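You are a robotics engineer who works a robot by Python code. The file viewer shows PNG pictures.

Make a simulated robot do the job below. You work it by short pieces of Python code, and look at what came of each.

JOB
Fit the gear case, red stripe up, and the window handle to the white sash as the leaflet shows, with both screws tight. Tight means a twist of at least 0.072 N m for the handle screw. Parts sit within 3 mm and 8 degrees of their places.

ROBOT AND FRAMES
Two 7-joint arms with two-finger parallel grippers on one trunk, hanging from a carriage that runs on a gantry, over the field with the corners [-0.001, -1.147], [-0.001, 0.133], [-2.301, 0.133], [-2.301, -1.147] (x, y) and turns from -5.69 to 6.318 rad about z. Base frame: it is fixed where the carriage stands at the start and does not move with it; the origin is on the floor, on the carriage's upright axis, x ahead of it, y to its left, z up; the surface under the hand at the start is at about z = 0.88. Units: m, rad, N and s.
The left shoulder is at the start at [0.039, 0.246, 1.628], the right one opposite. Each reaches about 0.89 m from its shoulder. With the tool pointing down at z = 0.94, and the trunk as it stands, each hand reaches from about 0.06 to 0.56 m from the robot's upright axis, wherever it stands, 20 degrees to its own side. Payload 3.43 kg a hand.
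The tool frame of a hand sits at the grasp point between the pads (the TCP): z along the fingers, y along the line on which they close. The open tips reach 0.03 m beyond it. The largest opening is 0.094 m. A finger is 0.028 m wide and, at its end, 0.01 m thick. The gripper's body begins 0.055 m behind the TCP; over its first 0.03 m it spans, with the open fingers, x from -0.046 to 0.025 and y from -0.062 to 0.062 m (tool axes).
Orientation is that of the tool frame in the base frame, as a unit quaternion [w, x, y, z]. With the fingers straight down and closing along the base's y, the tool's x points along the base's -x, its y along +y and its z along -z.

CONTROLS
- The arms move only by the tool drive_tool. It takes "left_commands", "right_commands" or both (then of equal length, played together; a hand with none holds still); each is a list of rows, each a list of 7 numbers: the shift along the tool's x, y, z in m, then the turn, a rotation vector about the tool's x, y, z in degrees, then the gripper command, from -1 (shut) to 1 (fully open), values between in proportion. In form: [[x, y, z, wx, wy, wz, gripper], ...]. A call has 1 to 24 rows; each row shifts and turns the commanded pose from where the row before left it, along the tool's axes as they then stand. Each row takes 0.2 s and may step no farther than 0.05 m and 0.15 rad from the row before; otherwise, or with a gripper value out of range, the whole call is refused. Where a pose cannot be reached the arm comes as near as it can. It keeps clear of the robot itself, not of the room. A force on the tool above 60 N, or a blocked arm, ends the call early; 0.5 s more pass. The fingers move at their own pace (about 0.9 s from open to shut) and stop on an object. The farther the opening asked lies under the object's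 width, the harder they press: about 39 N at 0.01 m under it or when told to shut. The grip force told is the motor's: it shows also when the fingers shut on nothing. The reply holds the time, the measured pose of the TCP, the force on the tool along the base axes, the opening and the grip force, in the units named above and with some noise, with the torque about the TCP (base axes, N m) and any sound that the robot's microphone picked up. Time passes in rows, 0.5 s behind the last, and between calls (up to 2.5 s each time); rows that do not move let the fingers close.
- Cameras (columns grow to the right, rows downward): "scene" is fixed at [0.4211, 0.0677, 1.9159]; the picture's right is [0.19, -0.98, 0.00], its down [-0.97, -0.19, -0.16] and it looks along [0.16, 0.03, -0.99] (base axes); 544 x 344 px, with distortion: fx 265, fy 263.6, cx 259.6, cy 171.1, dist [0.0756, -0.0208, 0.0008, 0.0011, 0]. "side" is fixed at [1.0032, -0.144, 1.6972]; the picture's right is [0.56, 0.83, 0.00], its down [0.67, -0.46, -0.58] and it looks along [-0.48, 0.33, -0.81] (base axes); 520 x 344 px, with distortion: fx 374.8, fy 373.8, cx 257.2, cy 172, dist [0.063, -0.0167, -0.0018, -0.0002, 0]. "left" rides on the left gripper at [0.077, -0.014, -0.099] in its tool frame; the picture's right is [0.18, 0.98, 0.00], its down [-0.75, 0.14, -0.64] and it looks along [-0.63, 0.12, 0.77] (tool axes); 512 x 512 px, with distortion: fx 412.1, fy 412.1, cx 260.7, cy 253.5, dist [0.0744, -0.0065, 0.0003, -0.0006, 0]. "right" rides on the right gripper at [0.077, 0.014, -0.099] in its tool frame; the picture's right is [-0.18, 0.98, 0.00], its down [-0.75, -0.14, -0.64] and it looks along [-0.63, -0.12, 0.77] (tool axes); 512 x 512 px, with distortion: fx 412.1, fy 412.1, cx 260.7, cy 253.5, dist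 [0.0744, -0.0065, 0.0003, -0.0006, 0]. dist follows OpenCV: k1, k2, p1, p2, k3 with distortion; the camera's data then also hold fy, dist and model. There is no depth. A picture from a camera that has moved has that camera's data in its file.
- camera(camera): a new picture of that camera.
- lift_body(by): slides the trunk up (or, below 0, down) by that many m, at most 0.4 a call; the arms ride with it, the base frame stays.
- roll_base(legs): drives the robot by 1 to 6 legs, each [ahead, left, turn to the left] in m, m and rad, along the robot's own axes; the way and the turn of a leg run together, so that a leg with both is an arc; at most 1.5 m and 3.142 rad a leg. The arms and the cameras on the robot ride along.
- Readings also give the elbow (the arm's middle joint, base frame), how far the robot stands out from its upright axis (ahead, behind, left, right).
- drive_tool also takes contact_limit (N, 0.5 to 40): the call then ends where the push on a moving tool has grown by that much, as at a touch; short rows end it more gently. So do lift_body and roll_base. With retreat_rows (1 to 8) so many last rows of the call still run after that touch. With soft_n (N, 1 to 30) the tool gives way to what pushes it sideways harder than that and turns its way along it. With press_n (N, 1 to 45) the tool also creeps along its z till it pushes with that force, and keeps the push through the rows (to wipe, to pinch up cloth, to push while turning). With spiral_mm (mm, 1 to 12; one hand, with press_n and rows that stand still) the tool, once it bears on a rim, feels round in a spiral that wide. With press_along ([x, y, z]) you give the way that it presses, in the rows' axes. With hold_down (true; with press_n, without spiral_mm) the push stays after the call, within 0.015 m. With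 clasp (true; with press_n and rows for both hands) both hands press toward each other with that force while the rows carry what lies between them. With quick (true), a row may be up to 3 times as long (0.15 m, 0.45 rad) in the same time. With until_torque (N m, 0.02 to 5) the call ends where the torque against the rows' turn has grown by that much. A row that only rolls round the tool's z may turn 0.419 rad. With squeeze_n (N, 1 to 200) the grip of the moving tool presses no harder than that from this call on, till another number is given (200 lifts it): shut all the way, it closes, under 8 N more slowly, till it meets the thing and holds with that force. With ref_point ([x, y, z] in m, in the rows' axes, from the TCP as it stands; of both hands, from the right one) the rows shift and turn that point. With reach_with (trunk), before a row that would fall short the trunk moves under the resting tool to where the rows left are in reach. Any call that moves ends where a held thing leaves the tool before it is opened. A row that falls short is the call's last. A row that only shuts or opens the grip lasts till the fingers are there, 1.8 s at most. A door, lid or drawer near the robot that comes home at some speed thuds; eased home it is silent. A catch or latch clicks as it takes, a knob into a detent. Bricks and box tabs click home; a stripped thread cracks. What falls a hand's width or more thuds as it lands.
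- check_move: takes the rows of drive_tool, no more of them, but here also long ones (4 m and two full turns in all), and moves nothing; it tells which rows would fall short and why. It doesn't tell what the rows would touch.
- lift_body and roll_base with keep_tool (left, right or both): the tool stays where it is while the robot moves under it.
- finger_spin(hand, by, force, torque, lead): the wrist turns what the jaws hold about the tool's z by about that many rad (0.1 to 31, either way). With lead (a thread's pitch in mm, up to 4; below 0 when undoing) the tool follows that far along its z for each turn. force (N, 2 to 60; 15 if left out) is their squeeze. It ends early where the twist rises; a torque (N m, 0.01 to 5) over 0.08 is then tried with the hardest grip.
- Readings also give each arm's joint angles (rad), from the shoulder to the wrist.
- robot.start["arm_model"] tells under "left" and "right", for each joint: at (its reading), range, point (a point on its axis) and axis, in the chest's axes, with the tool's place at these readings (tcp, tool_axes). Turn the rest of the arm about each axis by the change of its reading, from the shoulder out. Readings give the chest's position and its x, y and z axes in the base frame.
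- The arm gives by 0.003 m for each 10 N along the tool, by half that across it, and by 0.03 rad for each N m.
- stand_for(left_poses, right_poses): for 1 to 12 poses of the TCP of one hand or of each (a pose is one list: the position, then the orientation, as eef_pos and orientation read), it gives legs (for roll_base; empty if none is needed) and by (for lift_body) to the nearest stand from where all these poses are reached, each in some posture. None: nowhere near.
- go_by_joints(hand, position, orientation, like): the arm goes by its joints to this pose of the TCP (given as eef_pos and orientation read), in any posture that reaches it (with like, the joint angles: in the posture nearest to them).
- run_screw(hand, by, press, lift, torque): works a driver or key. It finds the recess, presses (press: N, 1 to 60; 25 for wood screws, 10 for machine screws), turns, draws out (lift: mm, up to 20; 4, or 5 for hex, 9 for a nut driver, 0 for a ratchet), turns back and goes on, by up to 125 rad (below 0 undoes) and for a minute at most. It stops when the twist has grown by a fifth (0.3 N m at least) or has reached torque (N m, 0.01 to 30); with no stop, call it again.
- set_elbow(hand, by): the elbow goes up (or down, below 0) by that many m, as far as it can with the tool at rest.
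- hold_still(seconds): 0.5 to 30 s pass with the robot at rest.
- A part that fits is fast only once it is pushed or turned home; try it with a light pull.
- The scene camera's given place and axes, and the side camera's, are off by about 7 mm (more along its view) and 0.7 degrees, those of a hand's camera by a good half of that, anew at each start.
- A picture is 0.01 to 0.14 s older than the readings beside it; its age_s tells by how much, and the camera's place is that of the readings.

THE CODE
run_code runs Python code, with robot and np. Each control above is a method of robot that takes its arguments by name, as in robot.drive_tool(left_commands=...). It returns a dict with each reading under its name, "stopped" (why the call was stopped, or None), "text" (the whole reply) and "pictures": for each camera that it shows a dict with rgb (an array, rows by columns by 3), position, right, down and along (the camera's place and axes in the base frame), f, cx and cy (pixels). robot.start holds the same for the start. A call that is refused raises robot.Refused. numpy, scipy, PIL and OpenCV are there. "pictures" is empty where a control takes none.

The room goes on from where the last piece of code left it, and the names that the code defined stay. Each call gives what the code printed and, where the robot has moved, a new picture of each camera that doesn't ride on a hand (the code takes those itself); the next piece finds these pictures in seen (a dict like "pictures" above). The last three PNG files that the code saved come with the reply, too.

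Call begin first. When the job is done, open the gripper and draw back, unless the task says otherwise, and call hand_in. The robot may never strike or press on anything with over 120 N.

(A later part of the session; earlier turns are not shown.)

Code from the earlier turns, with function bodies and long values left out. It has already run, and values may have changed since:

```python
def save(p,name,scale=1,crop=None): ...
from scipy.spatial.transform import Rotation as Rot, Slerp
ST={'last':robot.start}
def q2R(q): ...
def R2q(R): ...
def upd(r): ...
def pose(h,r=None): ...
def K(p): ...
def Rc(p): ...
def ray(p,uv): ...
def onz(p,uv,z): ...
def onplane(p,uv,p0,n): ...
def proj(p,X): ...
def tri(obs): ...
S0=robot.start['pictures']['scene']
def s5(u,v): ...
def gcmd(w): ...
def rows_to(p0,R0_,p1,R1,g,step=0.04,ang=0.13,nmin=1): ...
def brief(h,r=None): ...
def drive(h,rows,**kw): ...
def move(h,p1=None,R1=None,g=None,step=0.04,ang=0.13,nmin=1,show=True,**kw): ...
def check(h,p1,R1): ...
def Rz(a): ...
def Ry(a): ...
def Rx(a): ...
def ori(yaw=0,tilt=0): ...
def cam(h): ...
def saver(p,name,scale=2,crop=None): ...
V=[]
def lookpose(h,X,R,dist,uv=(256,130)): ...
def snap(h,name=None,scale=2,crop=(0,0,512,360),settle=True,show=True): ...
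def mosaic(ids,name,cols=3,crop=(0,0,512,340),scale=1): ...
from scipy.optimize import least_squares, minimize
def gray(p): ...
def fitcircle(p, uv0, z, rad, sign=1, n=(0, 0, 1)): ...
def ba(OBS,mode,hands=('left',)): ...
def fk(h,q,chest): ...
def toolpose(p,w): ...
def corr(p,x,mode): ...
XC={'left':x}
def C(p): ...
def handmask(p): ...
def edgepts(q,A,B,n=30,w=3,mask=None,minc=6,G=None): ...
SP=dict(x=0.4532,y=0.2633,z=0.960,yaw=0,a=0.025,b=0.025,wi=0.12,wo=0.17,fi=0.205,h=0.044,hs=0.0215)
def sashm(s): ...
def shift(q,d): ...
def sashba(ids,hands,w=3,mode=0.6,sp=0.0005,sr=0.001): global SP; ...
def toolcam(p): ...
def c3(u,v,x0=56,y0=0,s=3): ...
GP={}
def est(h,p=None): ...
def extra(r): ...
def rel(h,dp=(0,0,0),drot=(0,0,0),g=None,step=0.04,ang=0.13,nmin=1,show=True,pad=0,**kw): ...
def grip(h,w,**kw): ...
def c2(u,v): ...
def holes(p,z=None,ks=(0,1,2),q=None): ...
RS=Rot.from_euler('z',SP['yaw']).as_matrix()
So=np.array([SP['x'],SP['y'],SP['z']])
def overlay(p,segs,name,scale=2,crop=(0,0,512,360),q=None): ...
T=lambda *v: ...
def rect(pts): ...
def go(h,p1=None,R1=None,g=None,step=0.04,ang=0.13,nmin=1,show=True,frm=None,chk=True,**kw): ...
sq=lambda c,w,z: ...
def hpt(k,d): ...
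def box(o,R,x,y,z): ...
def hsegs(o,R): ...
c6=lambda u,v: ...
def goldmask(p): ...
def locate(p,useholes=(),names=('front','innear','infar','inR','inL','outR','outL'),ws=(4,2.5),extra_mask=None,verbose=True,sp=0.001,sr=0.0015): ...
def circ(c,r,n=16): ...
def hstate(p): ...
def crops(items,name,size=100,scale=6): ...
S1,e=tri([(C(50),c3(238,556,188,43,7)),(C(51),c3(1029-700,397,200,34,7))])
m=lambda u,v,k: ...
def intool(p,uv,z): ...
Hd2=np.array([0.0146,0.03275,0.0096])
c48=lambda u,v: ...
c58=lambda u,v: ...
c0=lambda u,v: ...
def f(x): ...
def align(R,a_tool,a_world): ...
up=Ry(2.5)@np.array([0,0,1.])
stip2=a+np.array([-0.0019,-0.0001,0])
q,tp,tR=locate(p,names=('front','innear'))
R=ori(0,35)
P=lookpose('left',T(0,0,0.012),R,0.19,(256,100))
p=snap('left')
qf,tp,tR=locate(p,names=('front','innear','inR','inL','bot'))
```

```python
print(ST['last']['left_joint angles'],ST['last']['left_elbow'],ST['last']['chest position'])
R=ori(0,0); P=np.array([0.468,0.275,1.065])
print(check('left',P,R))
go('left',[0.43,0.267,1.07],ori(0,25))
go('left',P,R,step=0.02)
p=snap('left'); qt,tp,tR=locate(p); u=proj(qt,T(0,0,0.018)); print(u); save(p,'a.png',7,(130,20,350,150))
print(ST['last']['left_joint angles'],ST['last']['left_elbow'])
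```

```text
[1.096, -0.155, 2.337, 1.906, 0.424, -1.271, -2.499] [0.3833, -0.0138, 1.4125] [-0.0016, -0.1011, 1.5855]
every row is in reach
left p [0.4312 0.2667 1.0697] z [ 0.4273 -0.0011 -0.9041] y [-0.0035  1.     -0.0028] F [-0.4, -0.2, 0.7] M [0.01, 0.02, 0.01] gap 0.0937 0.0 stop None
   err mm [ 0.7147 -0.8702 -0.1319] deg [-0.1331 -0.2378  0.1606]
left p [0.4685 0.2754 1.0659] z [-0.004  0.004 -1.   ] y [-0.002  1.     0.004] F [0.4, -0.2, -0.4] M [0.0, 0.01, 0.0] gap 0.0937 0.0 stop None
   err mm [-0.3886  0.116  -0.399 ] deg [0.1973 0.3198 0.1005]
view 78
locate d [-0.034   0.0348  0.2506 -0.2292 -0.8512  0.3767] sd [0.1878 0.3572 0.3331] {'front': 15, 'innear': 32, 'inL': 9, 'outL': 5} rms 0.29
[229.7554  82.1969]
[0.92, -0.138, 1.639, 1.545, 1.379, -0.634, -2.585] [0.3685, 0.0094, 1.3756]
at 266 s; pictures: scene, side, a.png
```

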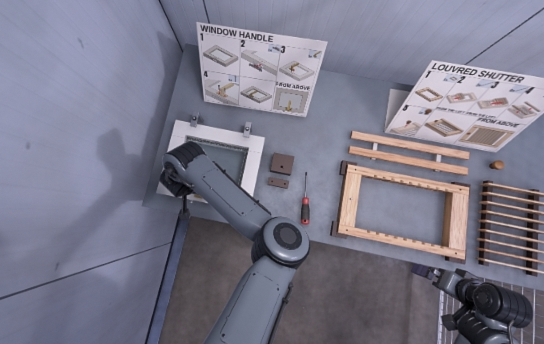

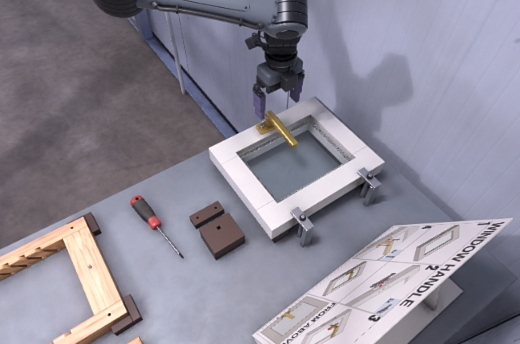

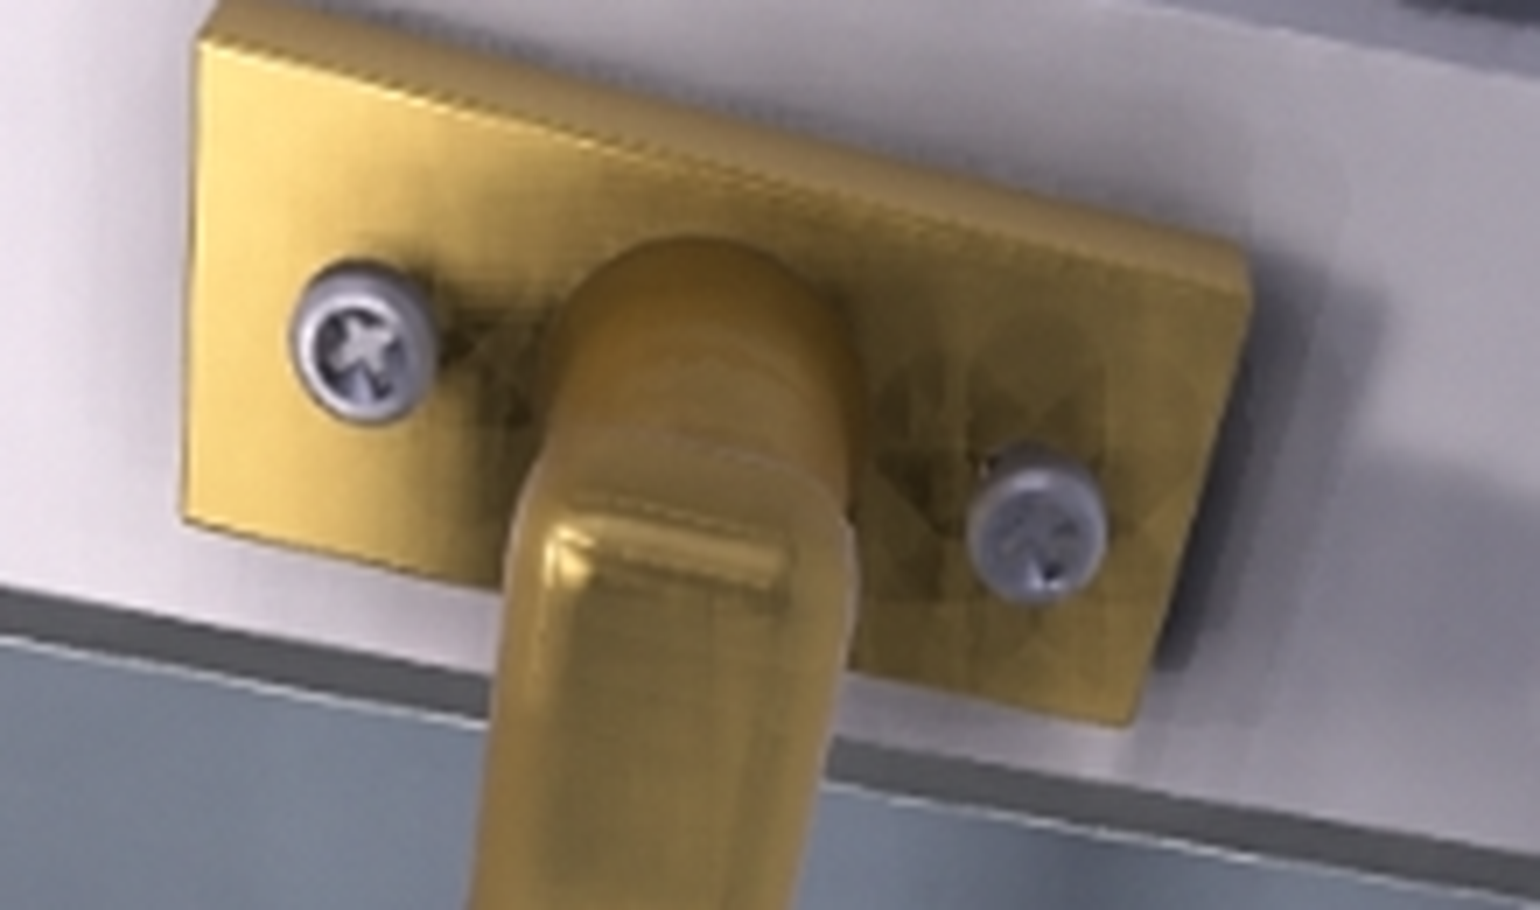

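```python
c77=lambda u,v:c3(u,v,150,40,7); c78=lambda u,v:c3(u,v,130,20,7)
for n,a,b in (('R',(338,352),(360,354)),('L',(1036,521),(1034,540))):
    X,e=tri([(qf,c77(*a)),(qt,c78(*b))]); print(n,RS.T@(X-So)*1e3,e)
O=[(qf,(-1,-1,0),c77(150,58)),(qf,(-1,1,0),c77(1282,316)),(qf,(-1,1,-1),c77(1296,166)),(qf,(1,-1,0),c77(163,360)),(qf,(1,1,0),c77(1132,566)),
(qt,(-1,-1,0),c78(197,42)),(qt,(-1,1,0),c78(1253,298)),(qt,(1,-1,0),c78(181,522)),(qt,(1,1,0),c78(1131,728))]
def fitplate(O):
    def f(x):
        R=RS@Rot.from_rotvec(x[3:6]).as_matrix()
        return np.concatenate([proj(q,T(*x[:3])+R@hpt(k,Hd2))-uv for q,k,uv in O])
    r=least_squares(f,[0.002,0,0.01,0,0.06,0],x_scale=1e-3); print('plate',r.x[:3]*1e3,np.degrees(r.x[3:]),np.sqrt((r.fun**2).mean())); return r.x
fitplate(O)
go('left',[0.47,0.20,1.11],ori(0,0))
r=upd(robot.set_elbow(hand='left',by=-0.15)); extra(r); brief('left'); print(r['left_joint angles'],r['left_elbow'])
```

```text
R [ -0.9321 -21.1972  17.6568] [0.00014255093763393826, 0.00014255093763393208]
L [ 2.3165 22.3367 18.0533] [0.00037997340584230836, 0.0003799734058422096]
plate [ 0.9079  0.0437 11.0116] [ 0.3085  3.526  -1.949 ] 0.2558695620142597
left p [0.4703 0.1993 1.112 ] z [-0.     0.004 -1.   ] y [-0.002  1.     0.004] F [-0.6, 0.5, -0.6] M [-0.02, -0.03, 0.01] gap 0.0937 0.1 stop None
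   err mm [-1.0364 -0.1167  0.748 ] deg [0.293  0.0317 0.1319]
   >> left hand out of reach, approached as far as the arm can: row 1
left p [0.4692 0.1996 1.1115] z [-0.002  0.002 -1.   ] y [0.    1.    0.002] F [-0.4, -0.1, -0.1] M [-0.03, 0.04, 0.04] gap 0.0937 0.1 stop None
[1.03, -0.342, 1.606, 1.766, 1.445, -0.538, -2.616] [0.3585, -0.0606, 1.4131]
at 268 s; pictures: scene, side
```

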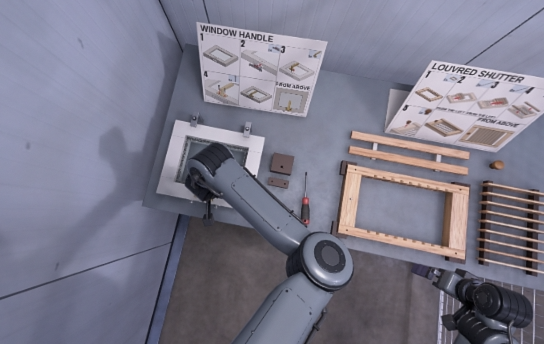

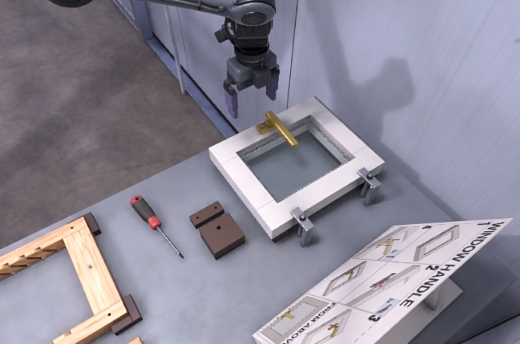

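```python
r=upd(robot.lift_body(by=0.04)); extra(r); print(r['chest position'])
print(check('left',[0.47,0.17,1.2],ori(0,15)))
go('left',[0.47,0.17,1.2],ori(0,15))
try:
    r=upd(robot.go_by_joints(hand='left',position=[0.50,0.03,1.16],orientation=R2q(ori(-15,5)),like=[0.1,0,0.0,1.6,0,-1.7,0.1])); extra(r); brief('left'); print(r['left_joint angles'],r['left_elbow'])
except robot.Refused as e: print('refused',e)
```

```text
[-0.0015, -0.101, 1.6237]
every row is in reach
left p [0.4708 0.1693 1.201 ] z [ 0.2637 -0.0037 -0.9646] y [-0.0015  1.     -0.0042] F [-0.6, 0.7, -0.3] M [-0.03, 0.01, 0.02] gap 0.0937 0.1 stop None
   err mm [-0.0935 -0.0941  0.7683] deg [-0.1783 -0.3018  0.0295]
left p [0.4996 0.0301 1.16  ] z [ 0.0859 -0.0212 -0.9961] y [0.2559 0.9667 0.0014] F [0.0, 0.3, 0.1] M [0.02, 0.02, 0.02] gap 0.0937 0.2 stop None
[-0.047, -0.007, 0.127, 1.88, 0.012, -1.745, -0.049] [0.1353, 0.1153, 1.2844]
at 276 s; pictures: scene, side
```

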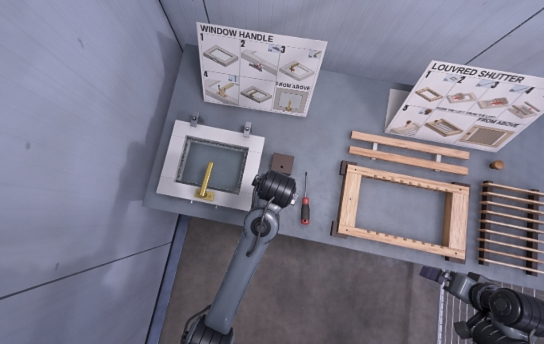

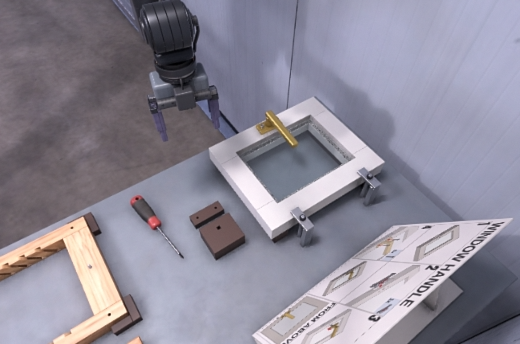

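```python
Dc=np.array([0.50,-0.098,0.893])
n0=len(V)
for k,(X,y,t,d,uv) in enumerate([(Dc,-80,-8,0.25,(256,80)),(Dc,-80,22,0.25,(256,80)),([0.49,-0.1,0.893],9,-8,0.26,(256,120))]):
    R=ori(y,t); P=lookpose('left',X,R,d,uv); print(P)
    try: go('left',P,R)
    except RuntimeError as e: print('skip',e); continue
    p=snap('left','abc'[k]+'.png',3,(0,0,512,300))
```

```text
[ 0.5071 -0.1206  1.031 ]
left p [ 0.5059 -0.1226  1.0321] z [-0.0272  0.1351 -0.9905] y [ 0.9852  0.1712 -0.0037] F [-0.1, -0.3, -0.2] M [0.01, -0.01, -0.01] gap 0.0937 0.0 stop None
   err mm [-1.5261 -1.2799  1.3109] deg [-0.1104  0.1901 -0.1451]
view 79
[ 0.4946 -0.0496  1.0242]
left p [ 0.4957 -0.0489  1.0246] z [ 0.0666 -0.3691 -0.927 ] y [0.9852 0.1713 0.0026] F [0.7, -0.1, -0.8] M [0.0, 0.0, 0.0] gap 0.0937 0.0 stop None
   err mm [-0.2193  0.9994 -0.1953] deg [-0.0129 -0.1422 -0.1346]
view 80
[ 0.4908 -0.101   1.0363]
left p [ 0.4923 -0.1017  1.0358] z [-0.1379 -0.0267 -0.9901] y [-0.1542  0.988  -0.0051] F [-0.6, 0.5, -0.6] M [-0.01, -0.02, -0.01] gap 0.0937 0.1 stop None
   err mm [ 0.6511 -1.2997 -0.978 ] deg [-0.1849  0.0384 -0.0778]
view 81
at 284 s; pictures: scene, side, a.png, b.png, c.png
```

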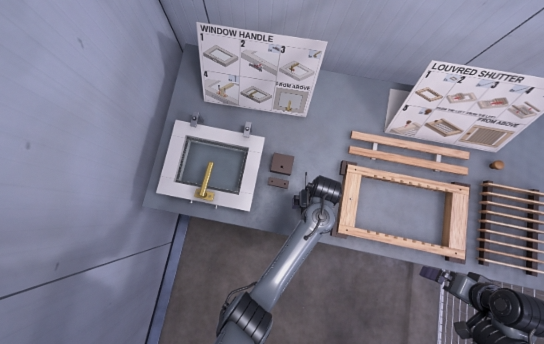

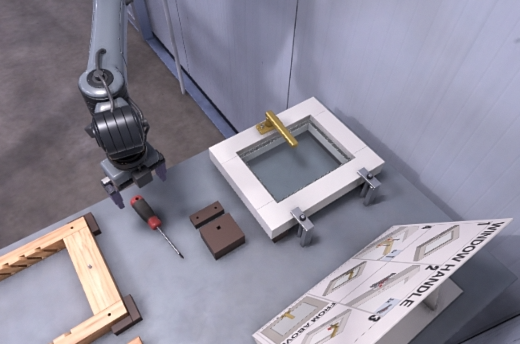

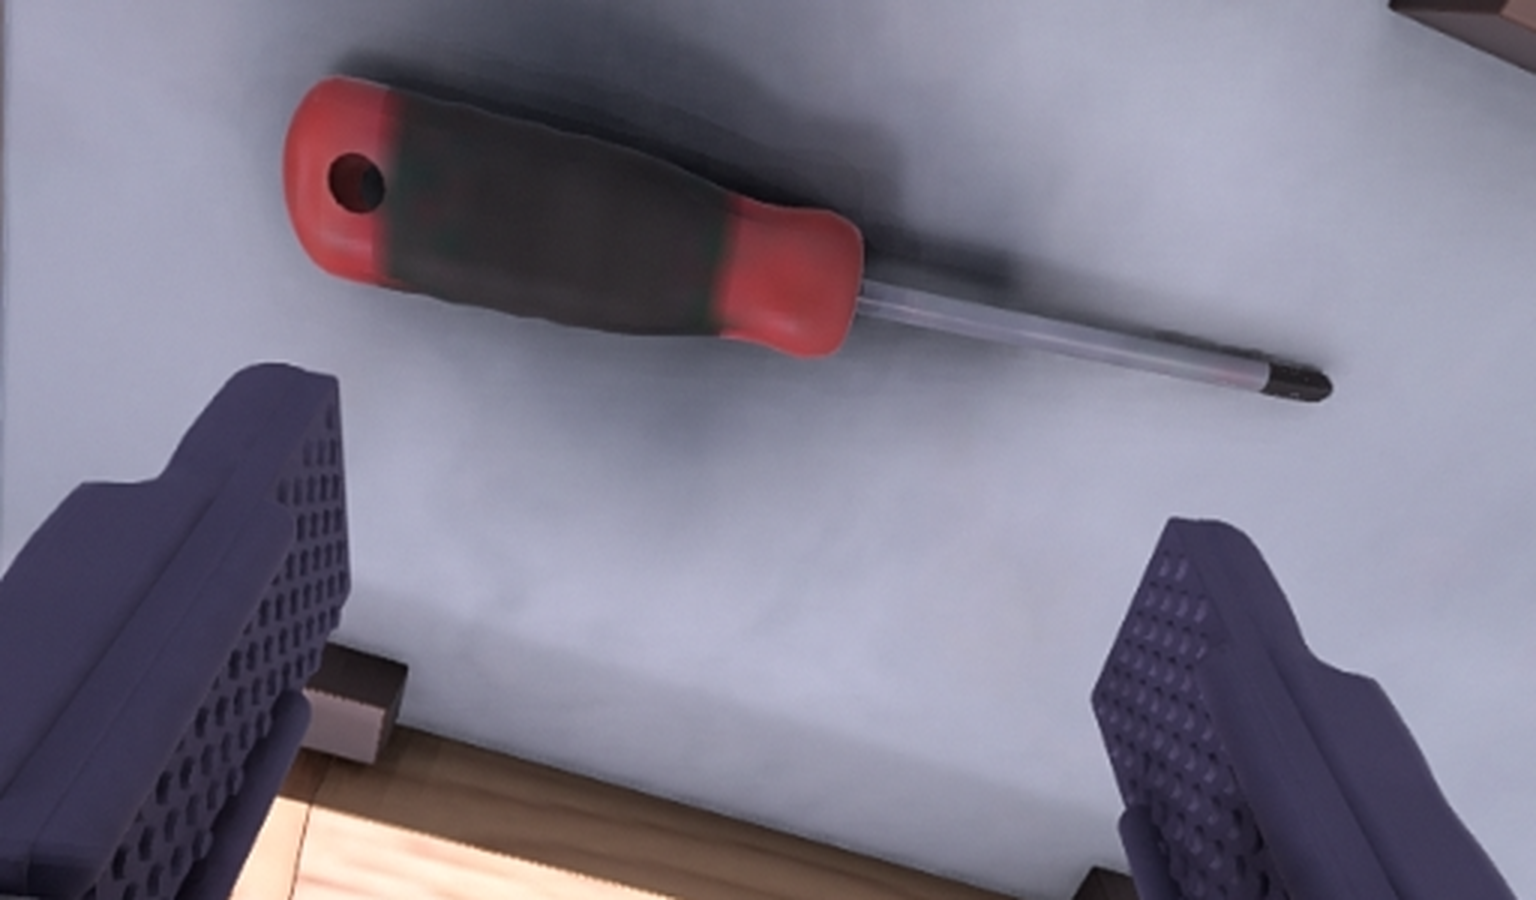

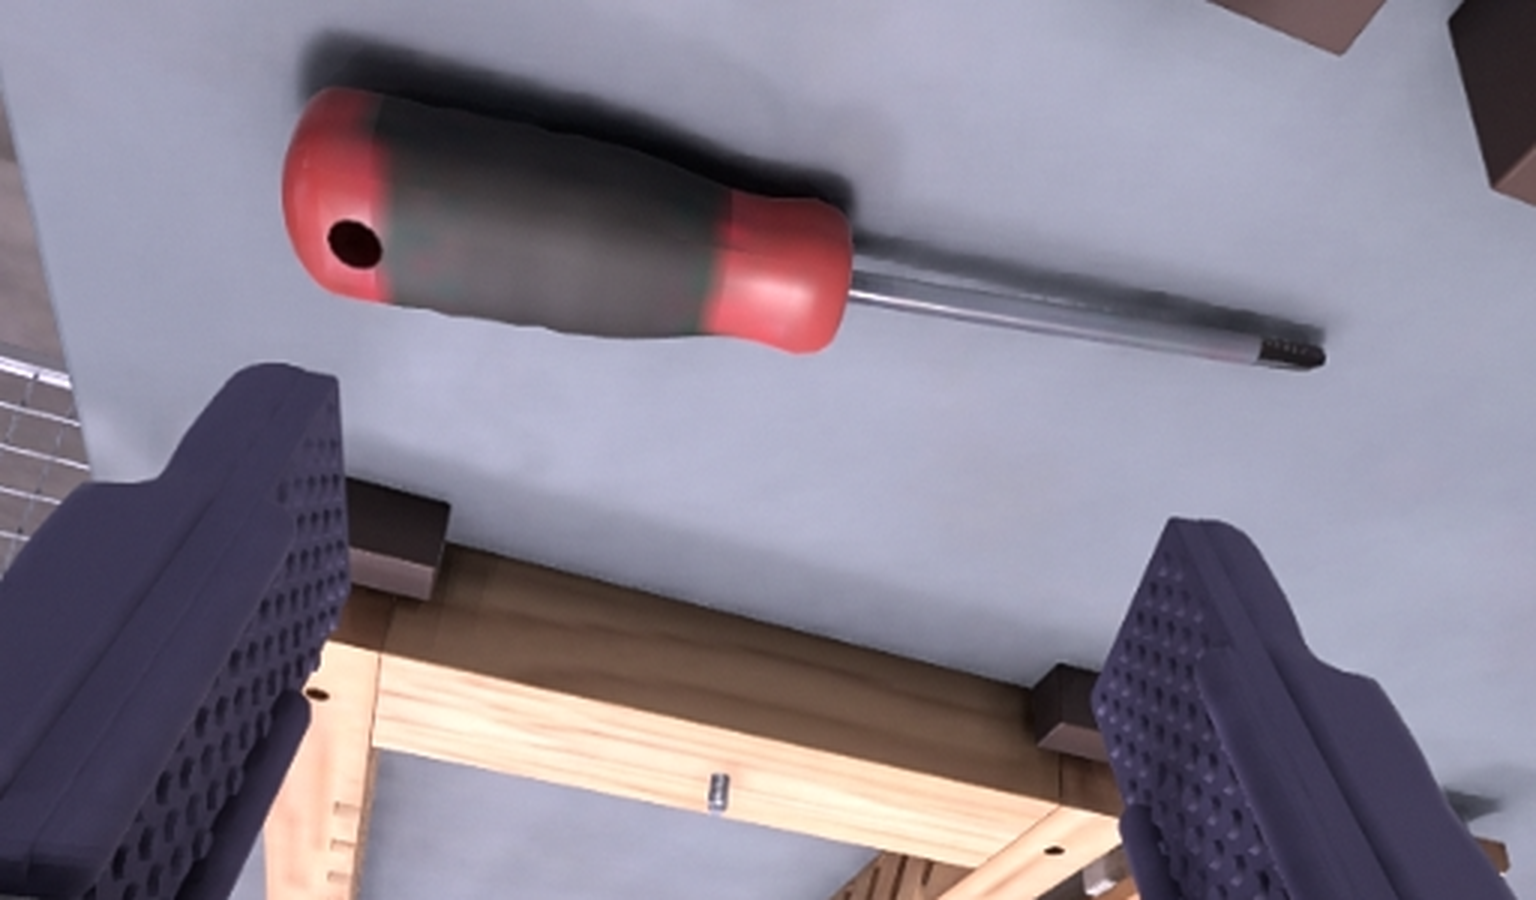

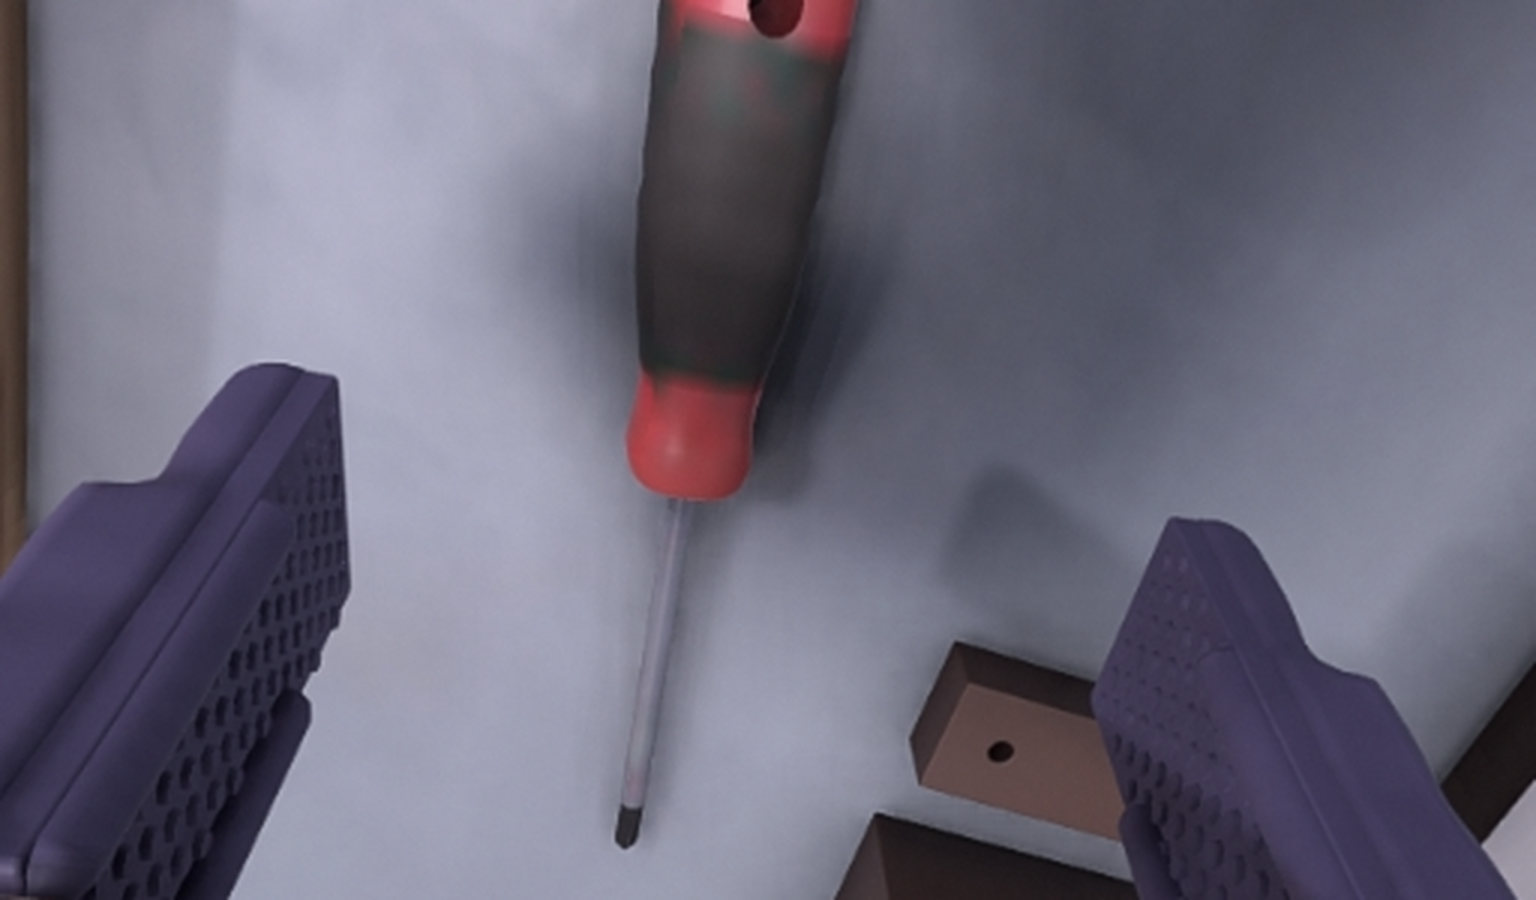

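```python
Dtip,e=tri([(C(79),c0(1333,388)),(C(80),c0(1326,357)),(C(81),c0(625,848))]); print('tip',Dtip,e)
Dblk,e=tri([(C(79),c0(1266,378)),(C(80),c0(1259,351)),(C(81),c0(631,808))]); print('black',Dblk,e)
Dsh,e=tri([(C(79),c0(859,298)),(C(80),c0(850,286))]); print('shaft root',Dsh,e)
Dbutt,e=tri([(C(79),c0(283,165)),(C(80),c0(282,180))]); print('butt',Dbutt,e)
Dax=(Dtip-Dbutt); DL=np.linalg.norm(Dtip-Dbutt); Dax/=DL; print(DL,Dax,np.degrees(np.arctan2(Dax[1],Dax[0])),np.degrees(np.arcsin(Dax[2])))
def rad(i,uv):
    o,d=ray(C(i),c0(*uv)); n=np.cross(d,Dax); n/=np.linalg.norm(n); r=(o-Dbutt)@n
    A=np.c_[d,-Dax]; s=np.linalg.lstsq(A,Dbutt-o,rcond=None)[0]; return round(s[1]*1e3,1),round(r*1e3,1)
print([rad(79,uv) for uv in [(335,76),(400,92),(500,114),(620,146),(728,191),(780,206),(830,212),(862,240)]])
print([rad(79,uv) for uv in [(330,271),(390,288),(500,313),(620,334),(715,336),(760,344),(810,358),(845,335)]])
print([rad(80,uv) for uv in [(335,87),(400,102),(500,122),(620,146),(728,187),(780,197),(820,199)]])
print([rad(80,uv) for uv in [(330,291),(390,304),(500,322),(620,338),(705,335),(750,341),(800,353)]])
print([rad(79,uv) for uv in [(900,286),(890,322),(1250,360),(1245,390)]],rad(79,(859,298)))
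print('shutter',tri([(C(79),c0(408,664)),(C(80),c0(451,504))]),tri([(C(79),c0(325,761)),(C(80),c0(393,598))]),onz(C(80),c0(380,655),0.92))
```

```text
tip [ 0.626  -0.0907  0.884 ] [0.0003530441802542477, 0.0002374926441009524, 0.00018839085535521665]
black [ 0.611  -0.093   0.8862] [0.0002200225422487758, 0.0003816603086773647, 0.0005856588723068156]
shaft root [ 0.5247 -0.1057  0.8908] [0.00038383278481638107, 0.0003838327848163784]
butt [ 0.4205 -0.1199  0.8971] [0.00024872870190865764, 0.0002487287019087104]
0.20799618835159742 [ 0.9881  0.1402 -0.0632] 8.075607182312035 -3.620939518400652
[(np.float64(8.4), np.float64(-15.5)), (np.float64(19.0), np.float64(-15.5)), (np.float64(35.8), np.float64(-16.0)), (np.float64(56.9), np.float64(-15.5)), (np.float64(77.4), np.float64(-12.4)), (np.float64(87.4), np.float64(-12.0)), (np.float64(96.9), np.float64(-12.8)), (np.float64(104.0), np.float64(-9.4))]
[(np.float64(8.8), np.float64(15.5)), (np.float64(19.2), np.float64(16.2)), (np.float64(38.9), np.float64(16.5)), (np.float64(61.3), np.float64(15.8)), (np.float64(79.2), np.float64(12.7)), (np.float64(88.1), np.float64(12.5)), (np.float64(98.4), np.float64(13.2)), (np.float64(104.4), np.float64(7.8))]
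[(np.float64(8.8), np.float64(-16.2)), (np.float64(19.6), np.float64(-15.9)), (np.float64(36.7), np.float64(-16.0)), (np.float64(58.1), np.float64(-15.9)), (np.float64(78.7), np.float64(-12.6)), (np.float64(88.7), np.float64(-12.5)), (np.float64(96.3), np.float64(-13.4))]
[(np.float64(8.0), np.float64(17.1)), (np.float64(18.6), np.float64(17.6)), (np.float64(38.6), np.float64(17.5)), (np.float64(61.3), np.float64(16.8)), (np.float64(77.7), np.float64(13.8)), (np.float64(86.6), np.float64(13.6)), (np.float64(96.9), np.float64(14.3))]
[(np.float64(113.2), np.float64(-2.9)), (np.float64(112.8), np.float64(3.8)), (np.float64(188.5), np.float64(-2.5)), (np.float64(189.5), np.float64(3.3))] (np.float64(105.7), np.float64(0.7))
shutter (array([ 0.4577, -0.2202,  0.8811]), [0.00016226820195663335, 0.00016226820195652743]) (array([ 0.448 , -0.2377,  0.9028]), [0.000271622870019896, 0.0002716228700198423]) [ 0.4485 -0.2389  0.92  ]
at 284 s; pictures: none, as the robot has not moved
```

```python
go('left',[0.50,0.0,1.17],ori(-20,0))
r=upd(robot.roll_base(legs=[[0,0,0.351],[0,0.12,0]])); print(r['text'])
Rd=ori(8.1,-3.6); Pn=Dbutt+0.091*Dax; Pd=Pn-Rd[:,2]*0.0213; print(Pd)
p0,R0_=est('right'); rows=rows_to(p0,R0_,Pd+[0,0,0.1],Rd,1,0.06,0.2)+[[0,0,0.05,0,0,0,1]]*2
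print(robot.check_move(right_commands=rows)['text'])
```

```text
left p [ 0.4991 -0.0008  1.1707] z [-0.0016  0.0023 -1.    ] y [0.3426 0.9395 0.0016] F [-0.1, 0.1, 0.8] M [0.0, -0.01, -0.02] gap 0.0937 0.0 stop None
   err mm [-1.4487 -0.3023 -0.2262] deg [ 0.1817 -0.0095  0.0031]
time_s: 290.6
left_eef_pos: [0.4349, 0.2837, 1.1705]
left_orientation: [-0.001, -0.001, 1.0, 0.001]
left_wrist_force: [0.0, -0.3, 0.0]
left_moment: [0.0, -0.01, 0.0]
left_finger_gap: 0.0937
left_finger_force: 0.0
left_joint angles: [0.864, 0.806, -1.173, 1.669, -1.47, -0.478, 2.316]
left_elbow: [0.2426, 0.4892, 1.4718]
right_eef_pos: [0.45, -0.2018, 1.1582]
right_orientation: [0.001, 0.001, 1.0, 0.001]
right_wrist_force: [0.7, 0.0, 0.0]
right_moment: [0.03, -0.02, 0.02]
right_finger_gap: 0.0942
right_finger_force: 0.1
right_joint angles: [0.073, -0.066, 0.04, 1.744, -0.272, -1.82, 0.229]
right_elbow: [0.0943, -0.2086, 1.293]
trunk travel left (down, up): [-0.78, 0.001]
robot x, y, heading: [-0.0053, 0.0188, -0.001]
stands out: [0.524, 0.094, 0.552, 0.307]
chest position: [-0.001, 0.0196, 1.6258]
chest axes: [[1.0, -0.0028, 0.0], [0.0028, 1.0, 0.0001], [0.0, -0.0001, 1.0]]
[ 0.5118 -0.1069  0.9126]
right hand would fall short: row 6 (row 6: the arm is stretched; short by 0.026 m and 0.0 rad; the last pose is in reach with the trunk moved by -0.1 m; with reach_with the robot looks for a place from which the rows are in reach)
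at 291 s; pictures: scene, side
```

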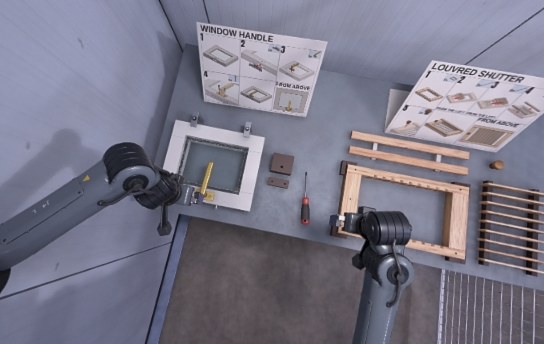

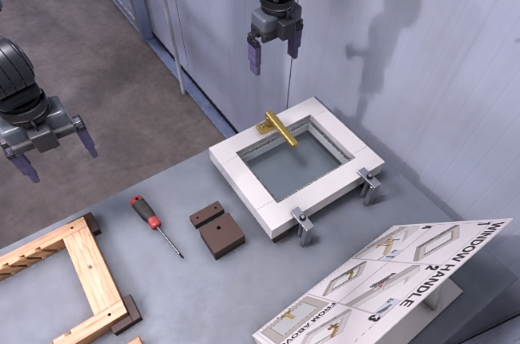

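```python
print('wall',onz(S0,(183,217),0.0),onz(S0,(146,340),0.0),onz(S0,(177,217),0.1),onz(S0,(143,206),0.88),onz(S0,(186,45),0.88))
r=upd(robot.roll_base(legs=[[0,-0.10,0]])); extra(r); print(r['robot x, y, heading'],r['left_elbow'],r['left_eef_pos'])
try:
    r=upd(robot.go_by_joints(hand='left',position=[0.47,0.15,1.17],orientation=R2q(ori(0,18)),like=[0.1,0,0.0,1.7,0,-1.5,0.0])); extra(r); brief('left'); print(r['left_joint angles'],r['left_elbow'],r['stands out'])
except robot.Refused as e: print('refused',e)
```

```text
wall [0.2944 0.595  0.    ] [-0.503   0.6335  0.    ] [0.2937 0.6066 0.1   ] [0.3653 0.5114 0.88  ] [1.0542 0.5063 0.88  ]
[-0.0023, -0.0797, -0.002] [0.2421, 0.3865, 1.4713] [0.4354, 0.1792, 1.1694]
left p [0.4696 0.1499 1.1697] z [ 0.314  -0.001  -0.9494] y [-0.0056  1.     -0.0029] F [-0.3, -0.1, -0.4] M [0.01, 0.0, -0.04] gap 0.0937 0.1 stop None
[-0.047, 0.009, -0.005, 1.881, -0.141, -1.517, 0.157] [0.0547, 0.1662, 1.2873] [0.498, 0.094, 0.305, 0.307]
at 295 s; pictures: scene, side
```

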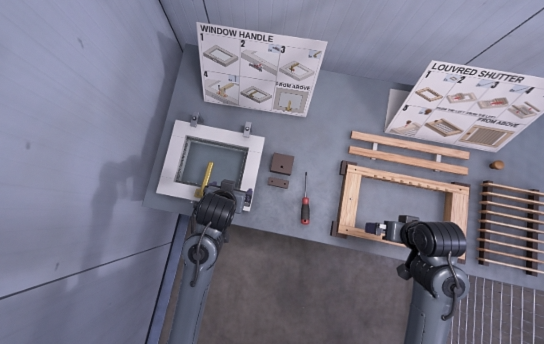

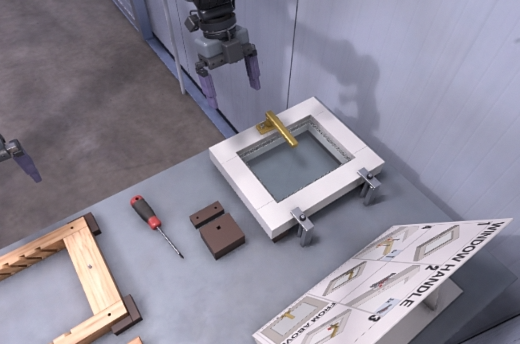

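```python
r=upd(robot.roll_base(legs=[[0,0.10,0]])); extra(r)
r=upd(robot.lift_body(by=-0.07)); extra(r); print(r['chest position'],r['left_eef_pos'])
go('right',Pd+[0,0,0.12],Rd,g=gcmd(0.05))
p=snap('right')
p0,R0_=est('right'); print(robot.check_move(right_commands=rows_to(p0,R0_,Pd,Rd,0,0.04))['text'])
go('right',Pd+[0,0,0.045],Rd,step=0.02)
p2=snap('right')
def dsegs(b,a):
    u=np.cross([0,0,1.],a) if abs(a[2])<0.9 else np.cross([1.,0,0],a); u/=np.linalg.norm(u); s=[(b,b+a*DL)]
    pr=[(0.008,0.016),(0.06,0.0162),(0.079,0.013),(0.097,0.0134),(0.105,0.008)]
    for sg in(1,-1): s+=[(b+a*pr[k][0]+u*sg*pr[k][1],b+a*pr[k+1][0]+u*sg*pr[k+1][1]) for k in range(4)]
    return s
overlay(p,dsegs(Dbutt,Dax),'a.png'); overlay(p2,dsegs(Dbutt,Dax),'b.png'); print(ST['last']['right_joint angles'])
```

```text
[-0.0016, 0.0166, 1.5587] [0.4715, 0.2499, 1.1004]
right p [ 0.5118 -0.1076  1.0325] z [-0.0633 -0.0123 -0.9979] y [-0.1339  0.991  -0.0037] F [0.6, -0.4, 0.7] M [0.02, -0.01, -0.03] gap 0.0504 0.0 stop None
   err mm [ 0.0496 -0.284  -0.2038] deg [-0.2644  0.0788 -0.3413]
view 82
every row is in reach
right p [ 0.5109 -0.1068  0.9568] z [-0.0616 -0.0065 -0.9981] y [-0.1456  0.9893  0.0025] F [0.3, -0.8, -0.7] M [0.0, 0.0, 0.01] gap 0.0504 0.1 stop None
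   err mm [-0.2507  0.3048 -0.1205] deg [0.2282 0.0218 0.2214]
view 83
[0.38, -0.068, -0.232, 0.963, -0.206, -1.407, 0.293]
at 301 s; pictures: scene, side, a.png, b.png
```

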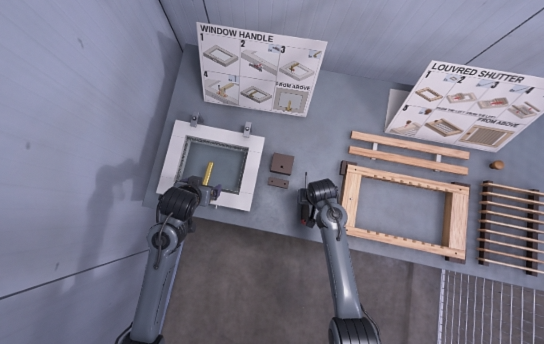

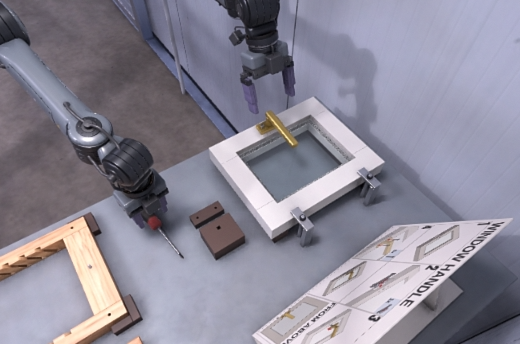

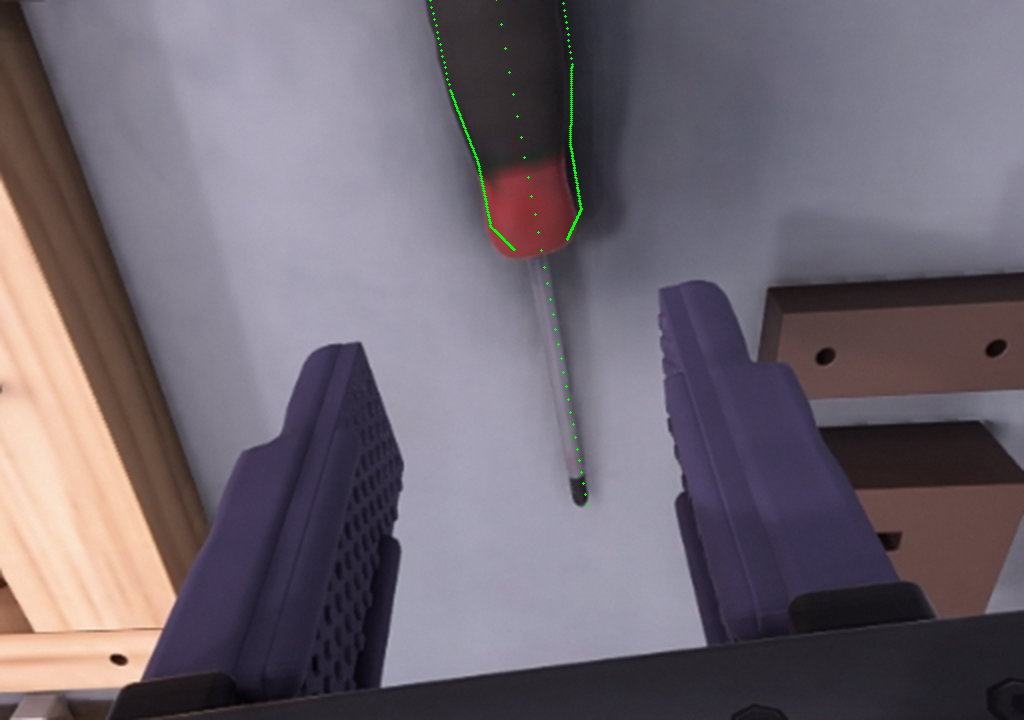

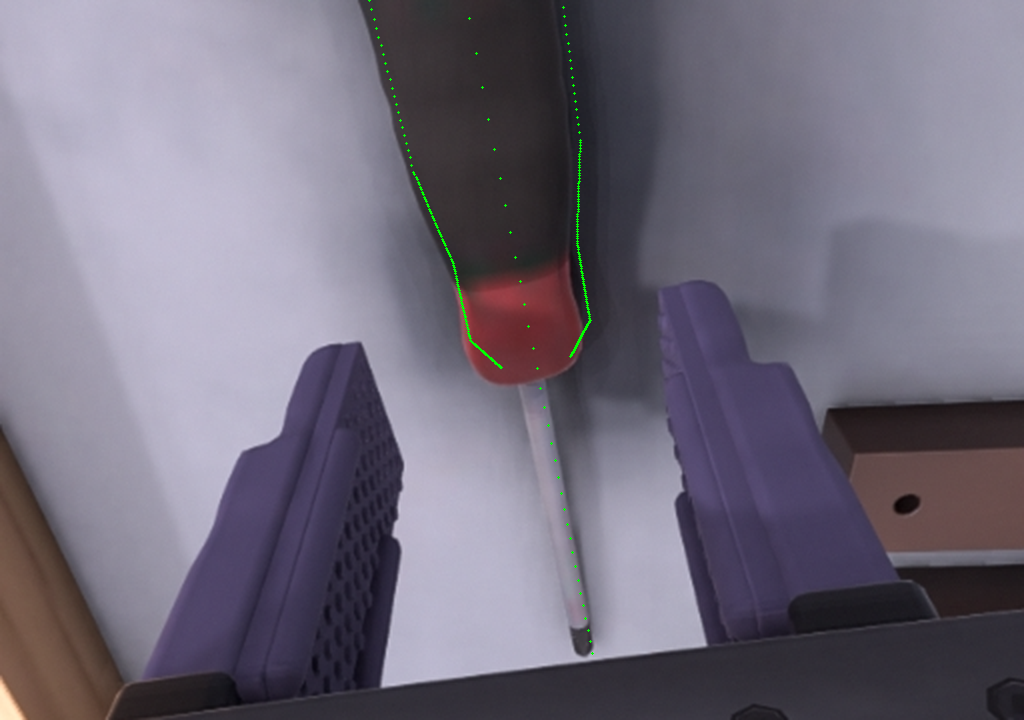

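```python
KP=[(82,Dtip,(581,503)),(83,Dtip,(584,655)),(12,Dtip,(504,560)),(13,Dtip,(492,574)),(12,S1,(581,481)),(13,S1,(568,495)),(12,GP['sq'],(724,51)),(13,GP['sq'],(709,64)),(12,GP['hole_far'],(738,121)),(13,GP['hole_far'],(725,133)),(12,np.array([0.5957,-0.0313,0.9199]),(631,531)),(13,np.array([0.5957,-0.0313,0.9199]),(621,546))]
FP=[((0.0135,0.0252+0.00095,0.0279),(659,290)),((0.0135,-0.0252-0.00095,0.0279),(359,343)),((-0.0123,-0.0257,0.0258),(403,465)),((0.0135,0.0471+0.00095,0.0279),(794,265)),((0.0135,-0.04805,0.0279),(241,364)),((-0.0123,-0.0476,0.0258),(296,484))]
def f(x):
    XC['right']=x; tc=toolcam(V[83])
    return np.concatenate([(proj(C(i),X)-c2(*uv))/1.5 for i,X,uv in KP]+[(proj(tc,X)-c2(*uv))/1.0 for X,uv in FP]+[x[:3]/0.003,x[3:]/0.006])
r=least_squares(f,np.zeros(6),x_scale=1e-3); XC['right']=r.x; print(r.x*1e3,np.round(r.fun,1))
overlay(V[83],dsegs(Dbutt,Dax),'b.png')
```

```text
[-0.1111  1.0621 -2.5792  2.1614  3.493   2.6998] [ 1.   0.2  1.8 -1.8  1.4  0.   1.5  0.  -0.2 -0.9 -0.  -0.5 -0.6  0.9  0.1  0.9 -0.5  0.2 -0.3  0.7 -0.4 -0.8 -0.9 -0.6  0.6  0.4  0.3  0.  -0.5
  0.6  0.8  0.5 -0.7 -0.6 -1.5 -0.6 -0.   0.4 -0.9  0.4  0.6  0.4]
at 301 s; pictures: b.png
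```

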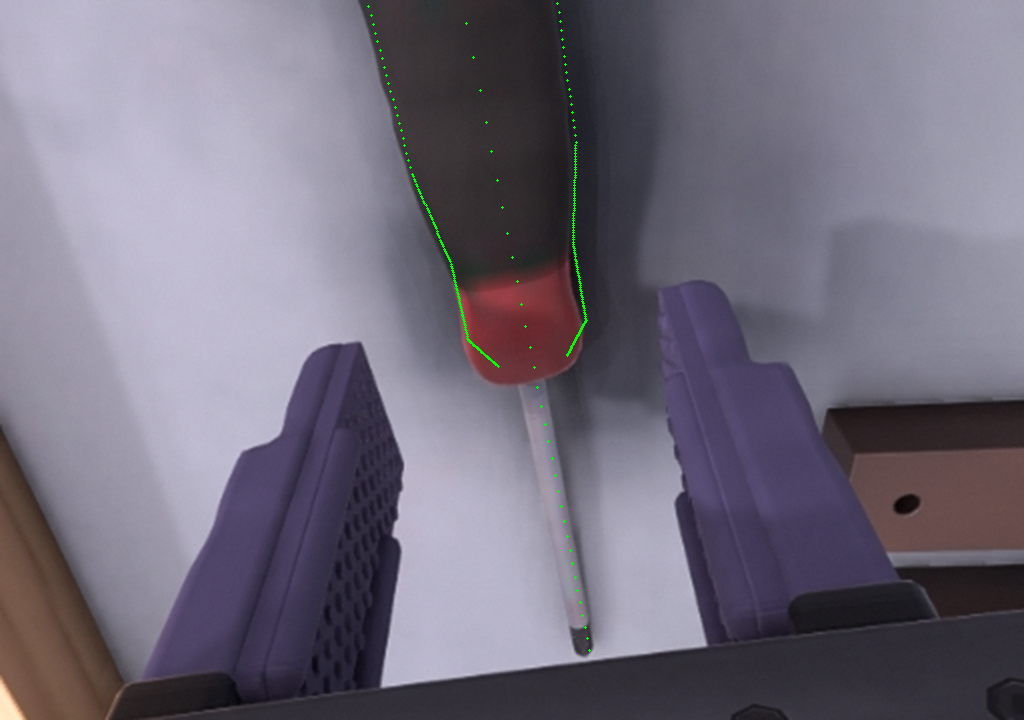

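```python
e,eR=est('right'); tgt=Pd+[0.001,-0.0007,0]
r=rel('right',tgt-e,step=0.005,contact_limit=4)
if r['stopped']: rel('right',[0,0,0.0015])
grip('right',0,squeeze_n=7)
grip('right',0,squeeze_n=200)
p=snap('right'); overlay(p,dsegs(Dbutt,Dax),'a.png'); iA=len(V)-1; PA,RA=toolpose(p,0.6); print(PA,RA, ST['last']['right_mean force'])
rel('right',[0,0,0.02],step=0.004,pad=3); print(ST['last']['right_mean force'],ST['last']['right_moment'])
p=snap('right'); tp,tR=toolpose(p,0.6)
dbA=RA.T@(Dbutt+[0,-0.0007,0]-PA); daA=RA.T@Dax; print(dbA*1e3,daA)
overlay(p,dsegs(tp+tR@dbA,tR@daA),'b.png')
```

```text
right p [ 0.5107 -0.1069  0.9109] z [-0.0616 -0.0065 -0.9981] y [-0.1456  0.9893  0.0025] F [-0.6, -0.8, 0.2] M [0.01, 0.02, -0.02] gap 0.0504 0.1 stop None
right p [ 0.5104 -0.1068  0.9106] z [-0.0616 -0.0065 -0.9981] y [-0.1456  0.9893  0.0025] F [-0.5, 0.0, -0.5] M [0.0, -0.01, -0.01] gap 0.027 8.4 stop None
right p [ 0.5105 -0.1067  0.9106] z [-0.0616 -0.0065 -0.9981] y [-0.1456  0.9893  0.0025] F [-0.6, -0.6, -0.2] M [-0.01, -0.01, 0.01] gap 0.0264 38.0 stop None
view 84
[ 0.5102 -0.1063  0.9107] [[-0.9872 -0.1459 -0.0645]
 [-0.1457  0.9893 -0.0067]
 [ 0.0648  0.0028 -0.9979]] [-0.18, 0.0, -0.2]
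right p [ 0.5117 -0.1066  0.931 ] z [-0.0635 -0.0087 -0.9979] y [-0.1456  0.9893  0.0007] F [-0.3, -0.2, -0.3] M [-0.05, 0.01, 0.01] gap 0.0264 37.9 stop None
[-0.14, 0.14, -0.96] [-0.05, 0.01, 0.01]
view 85
[89.7213 -1.0697 19.4125] [-1.     -0.0056 -0.0016]
at 310 s; pictures: scene, side, a.png, b.png
```

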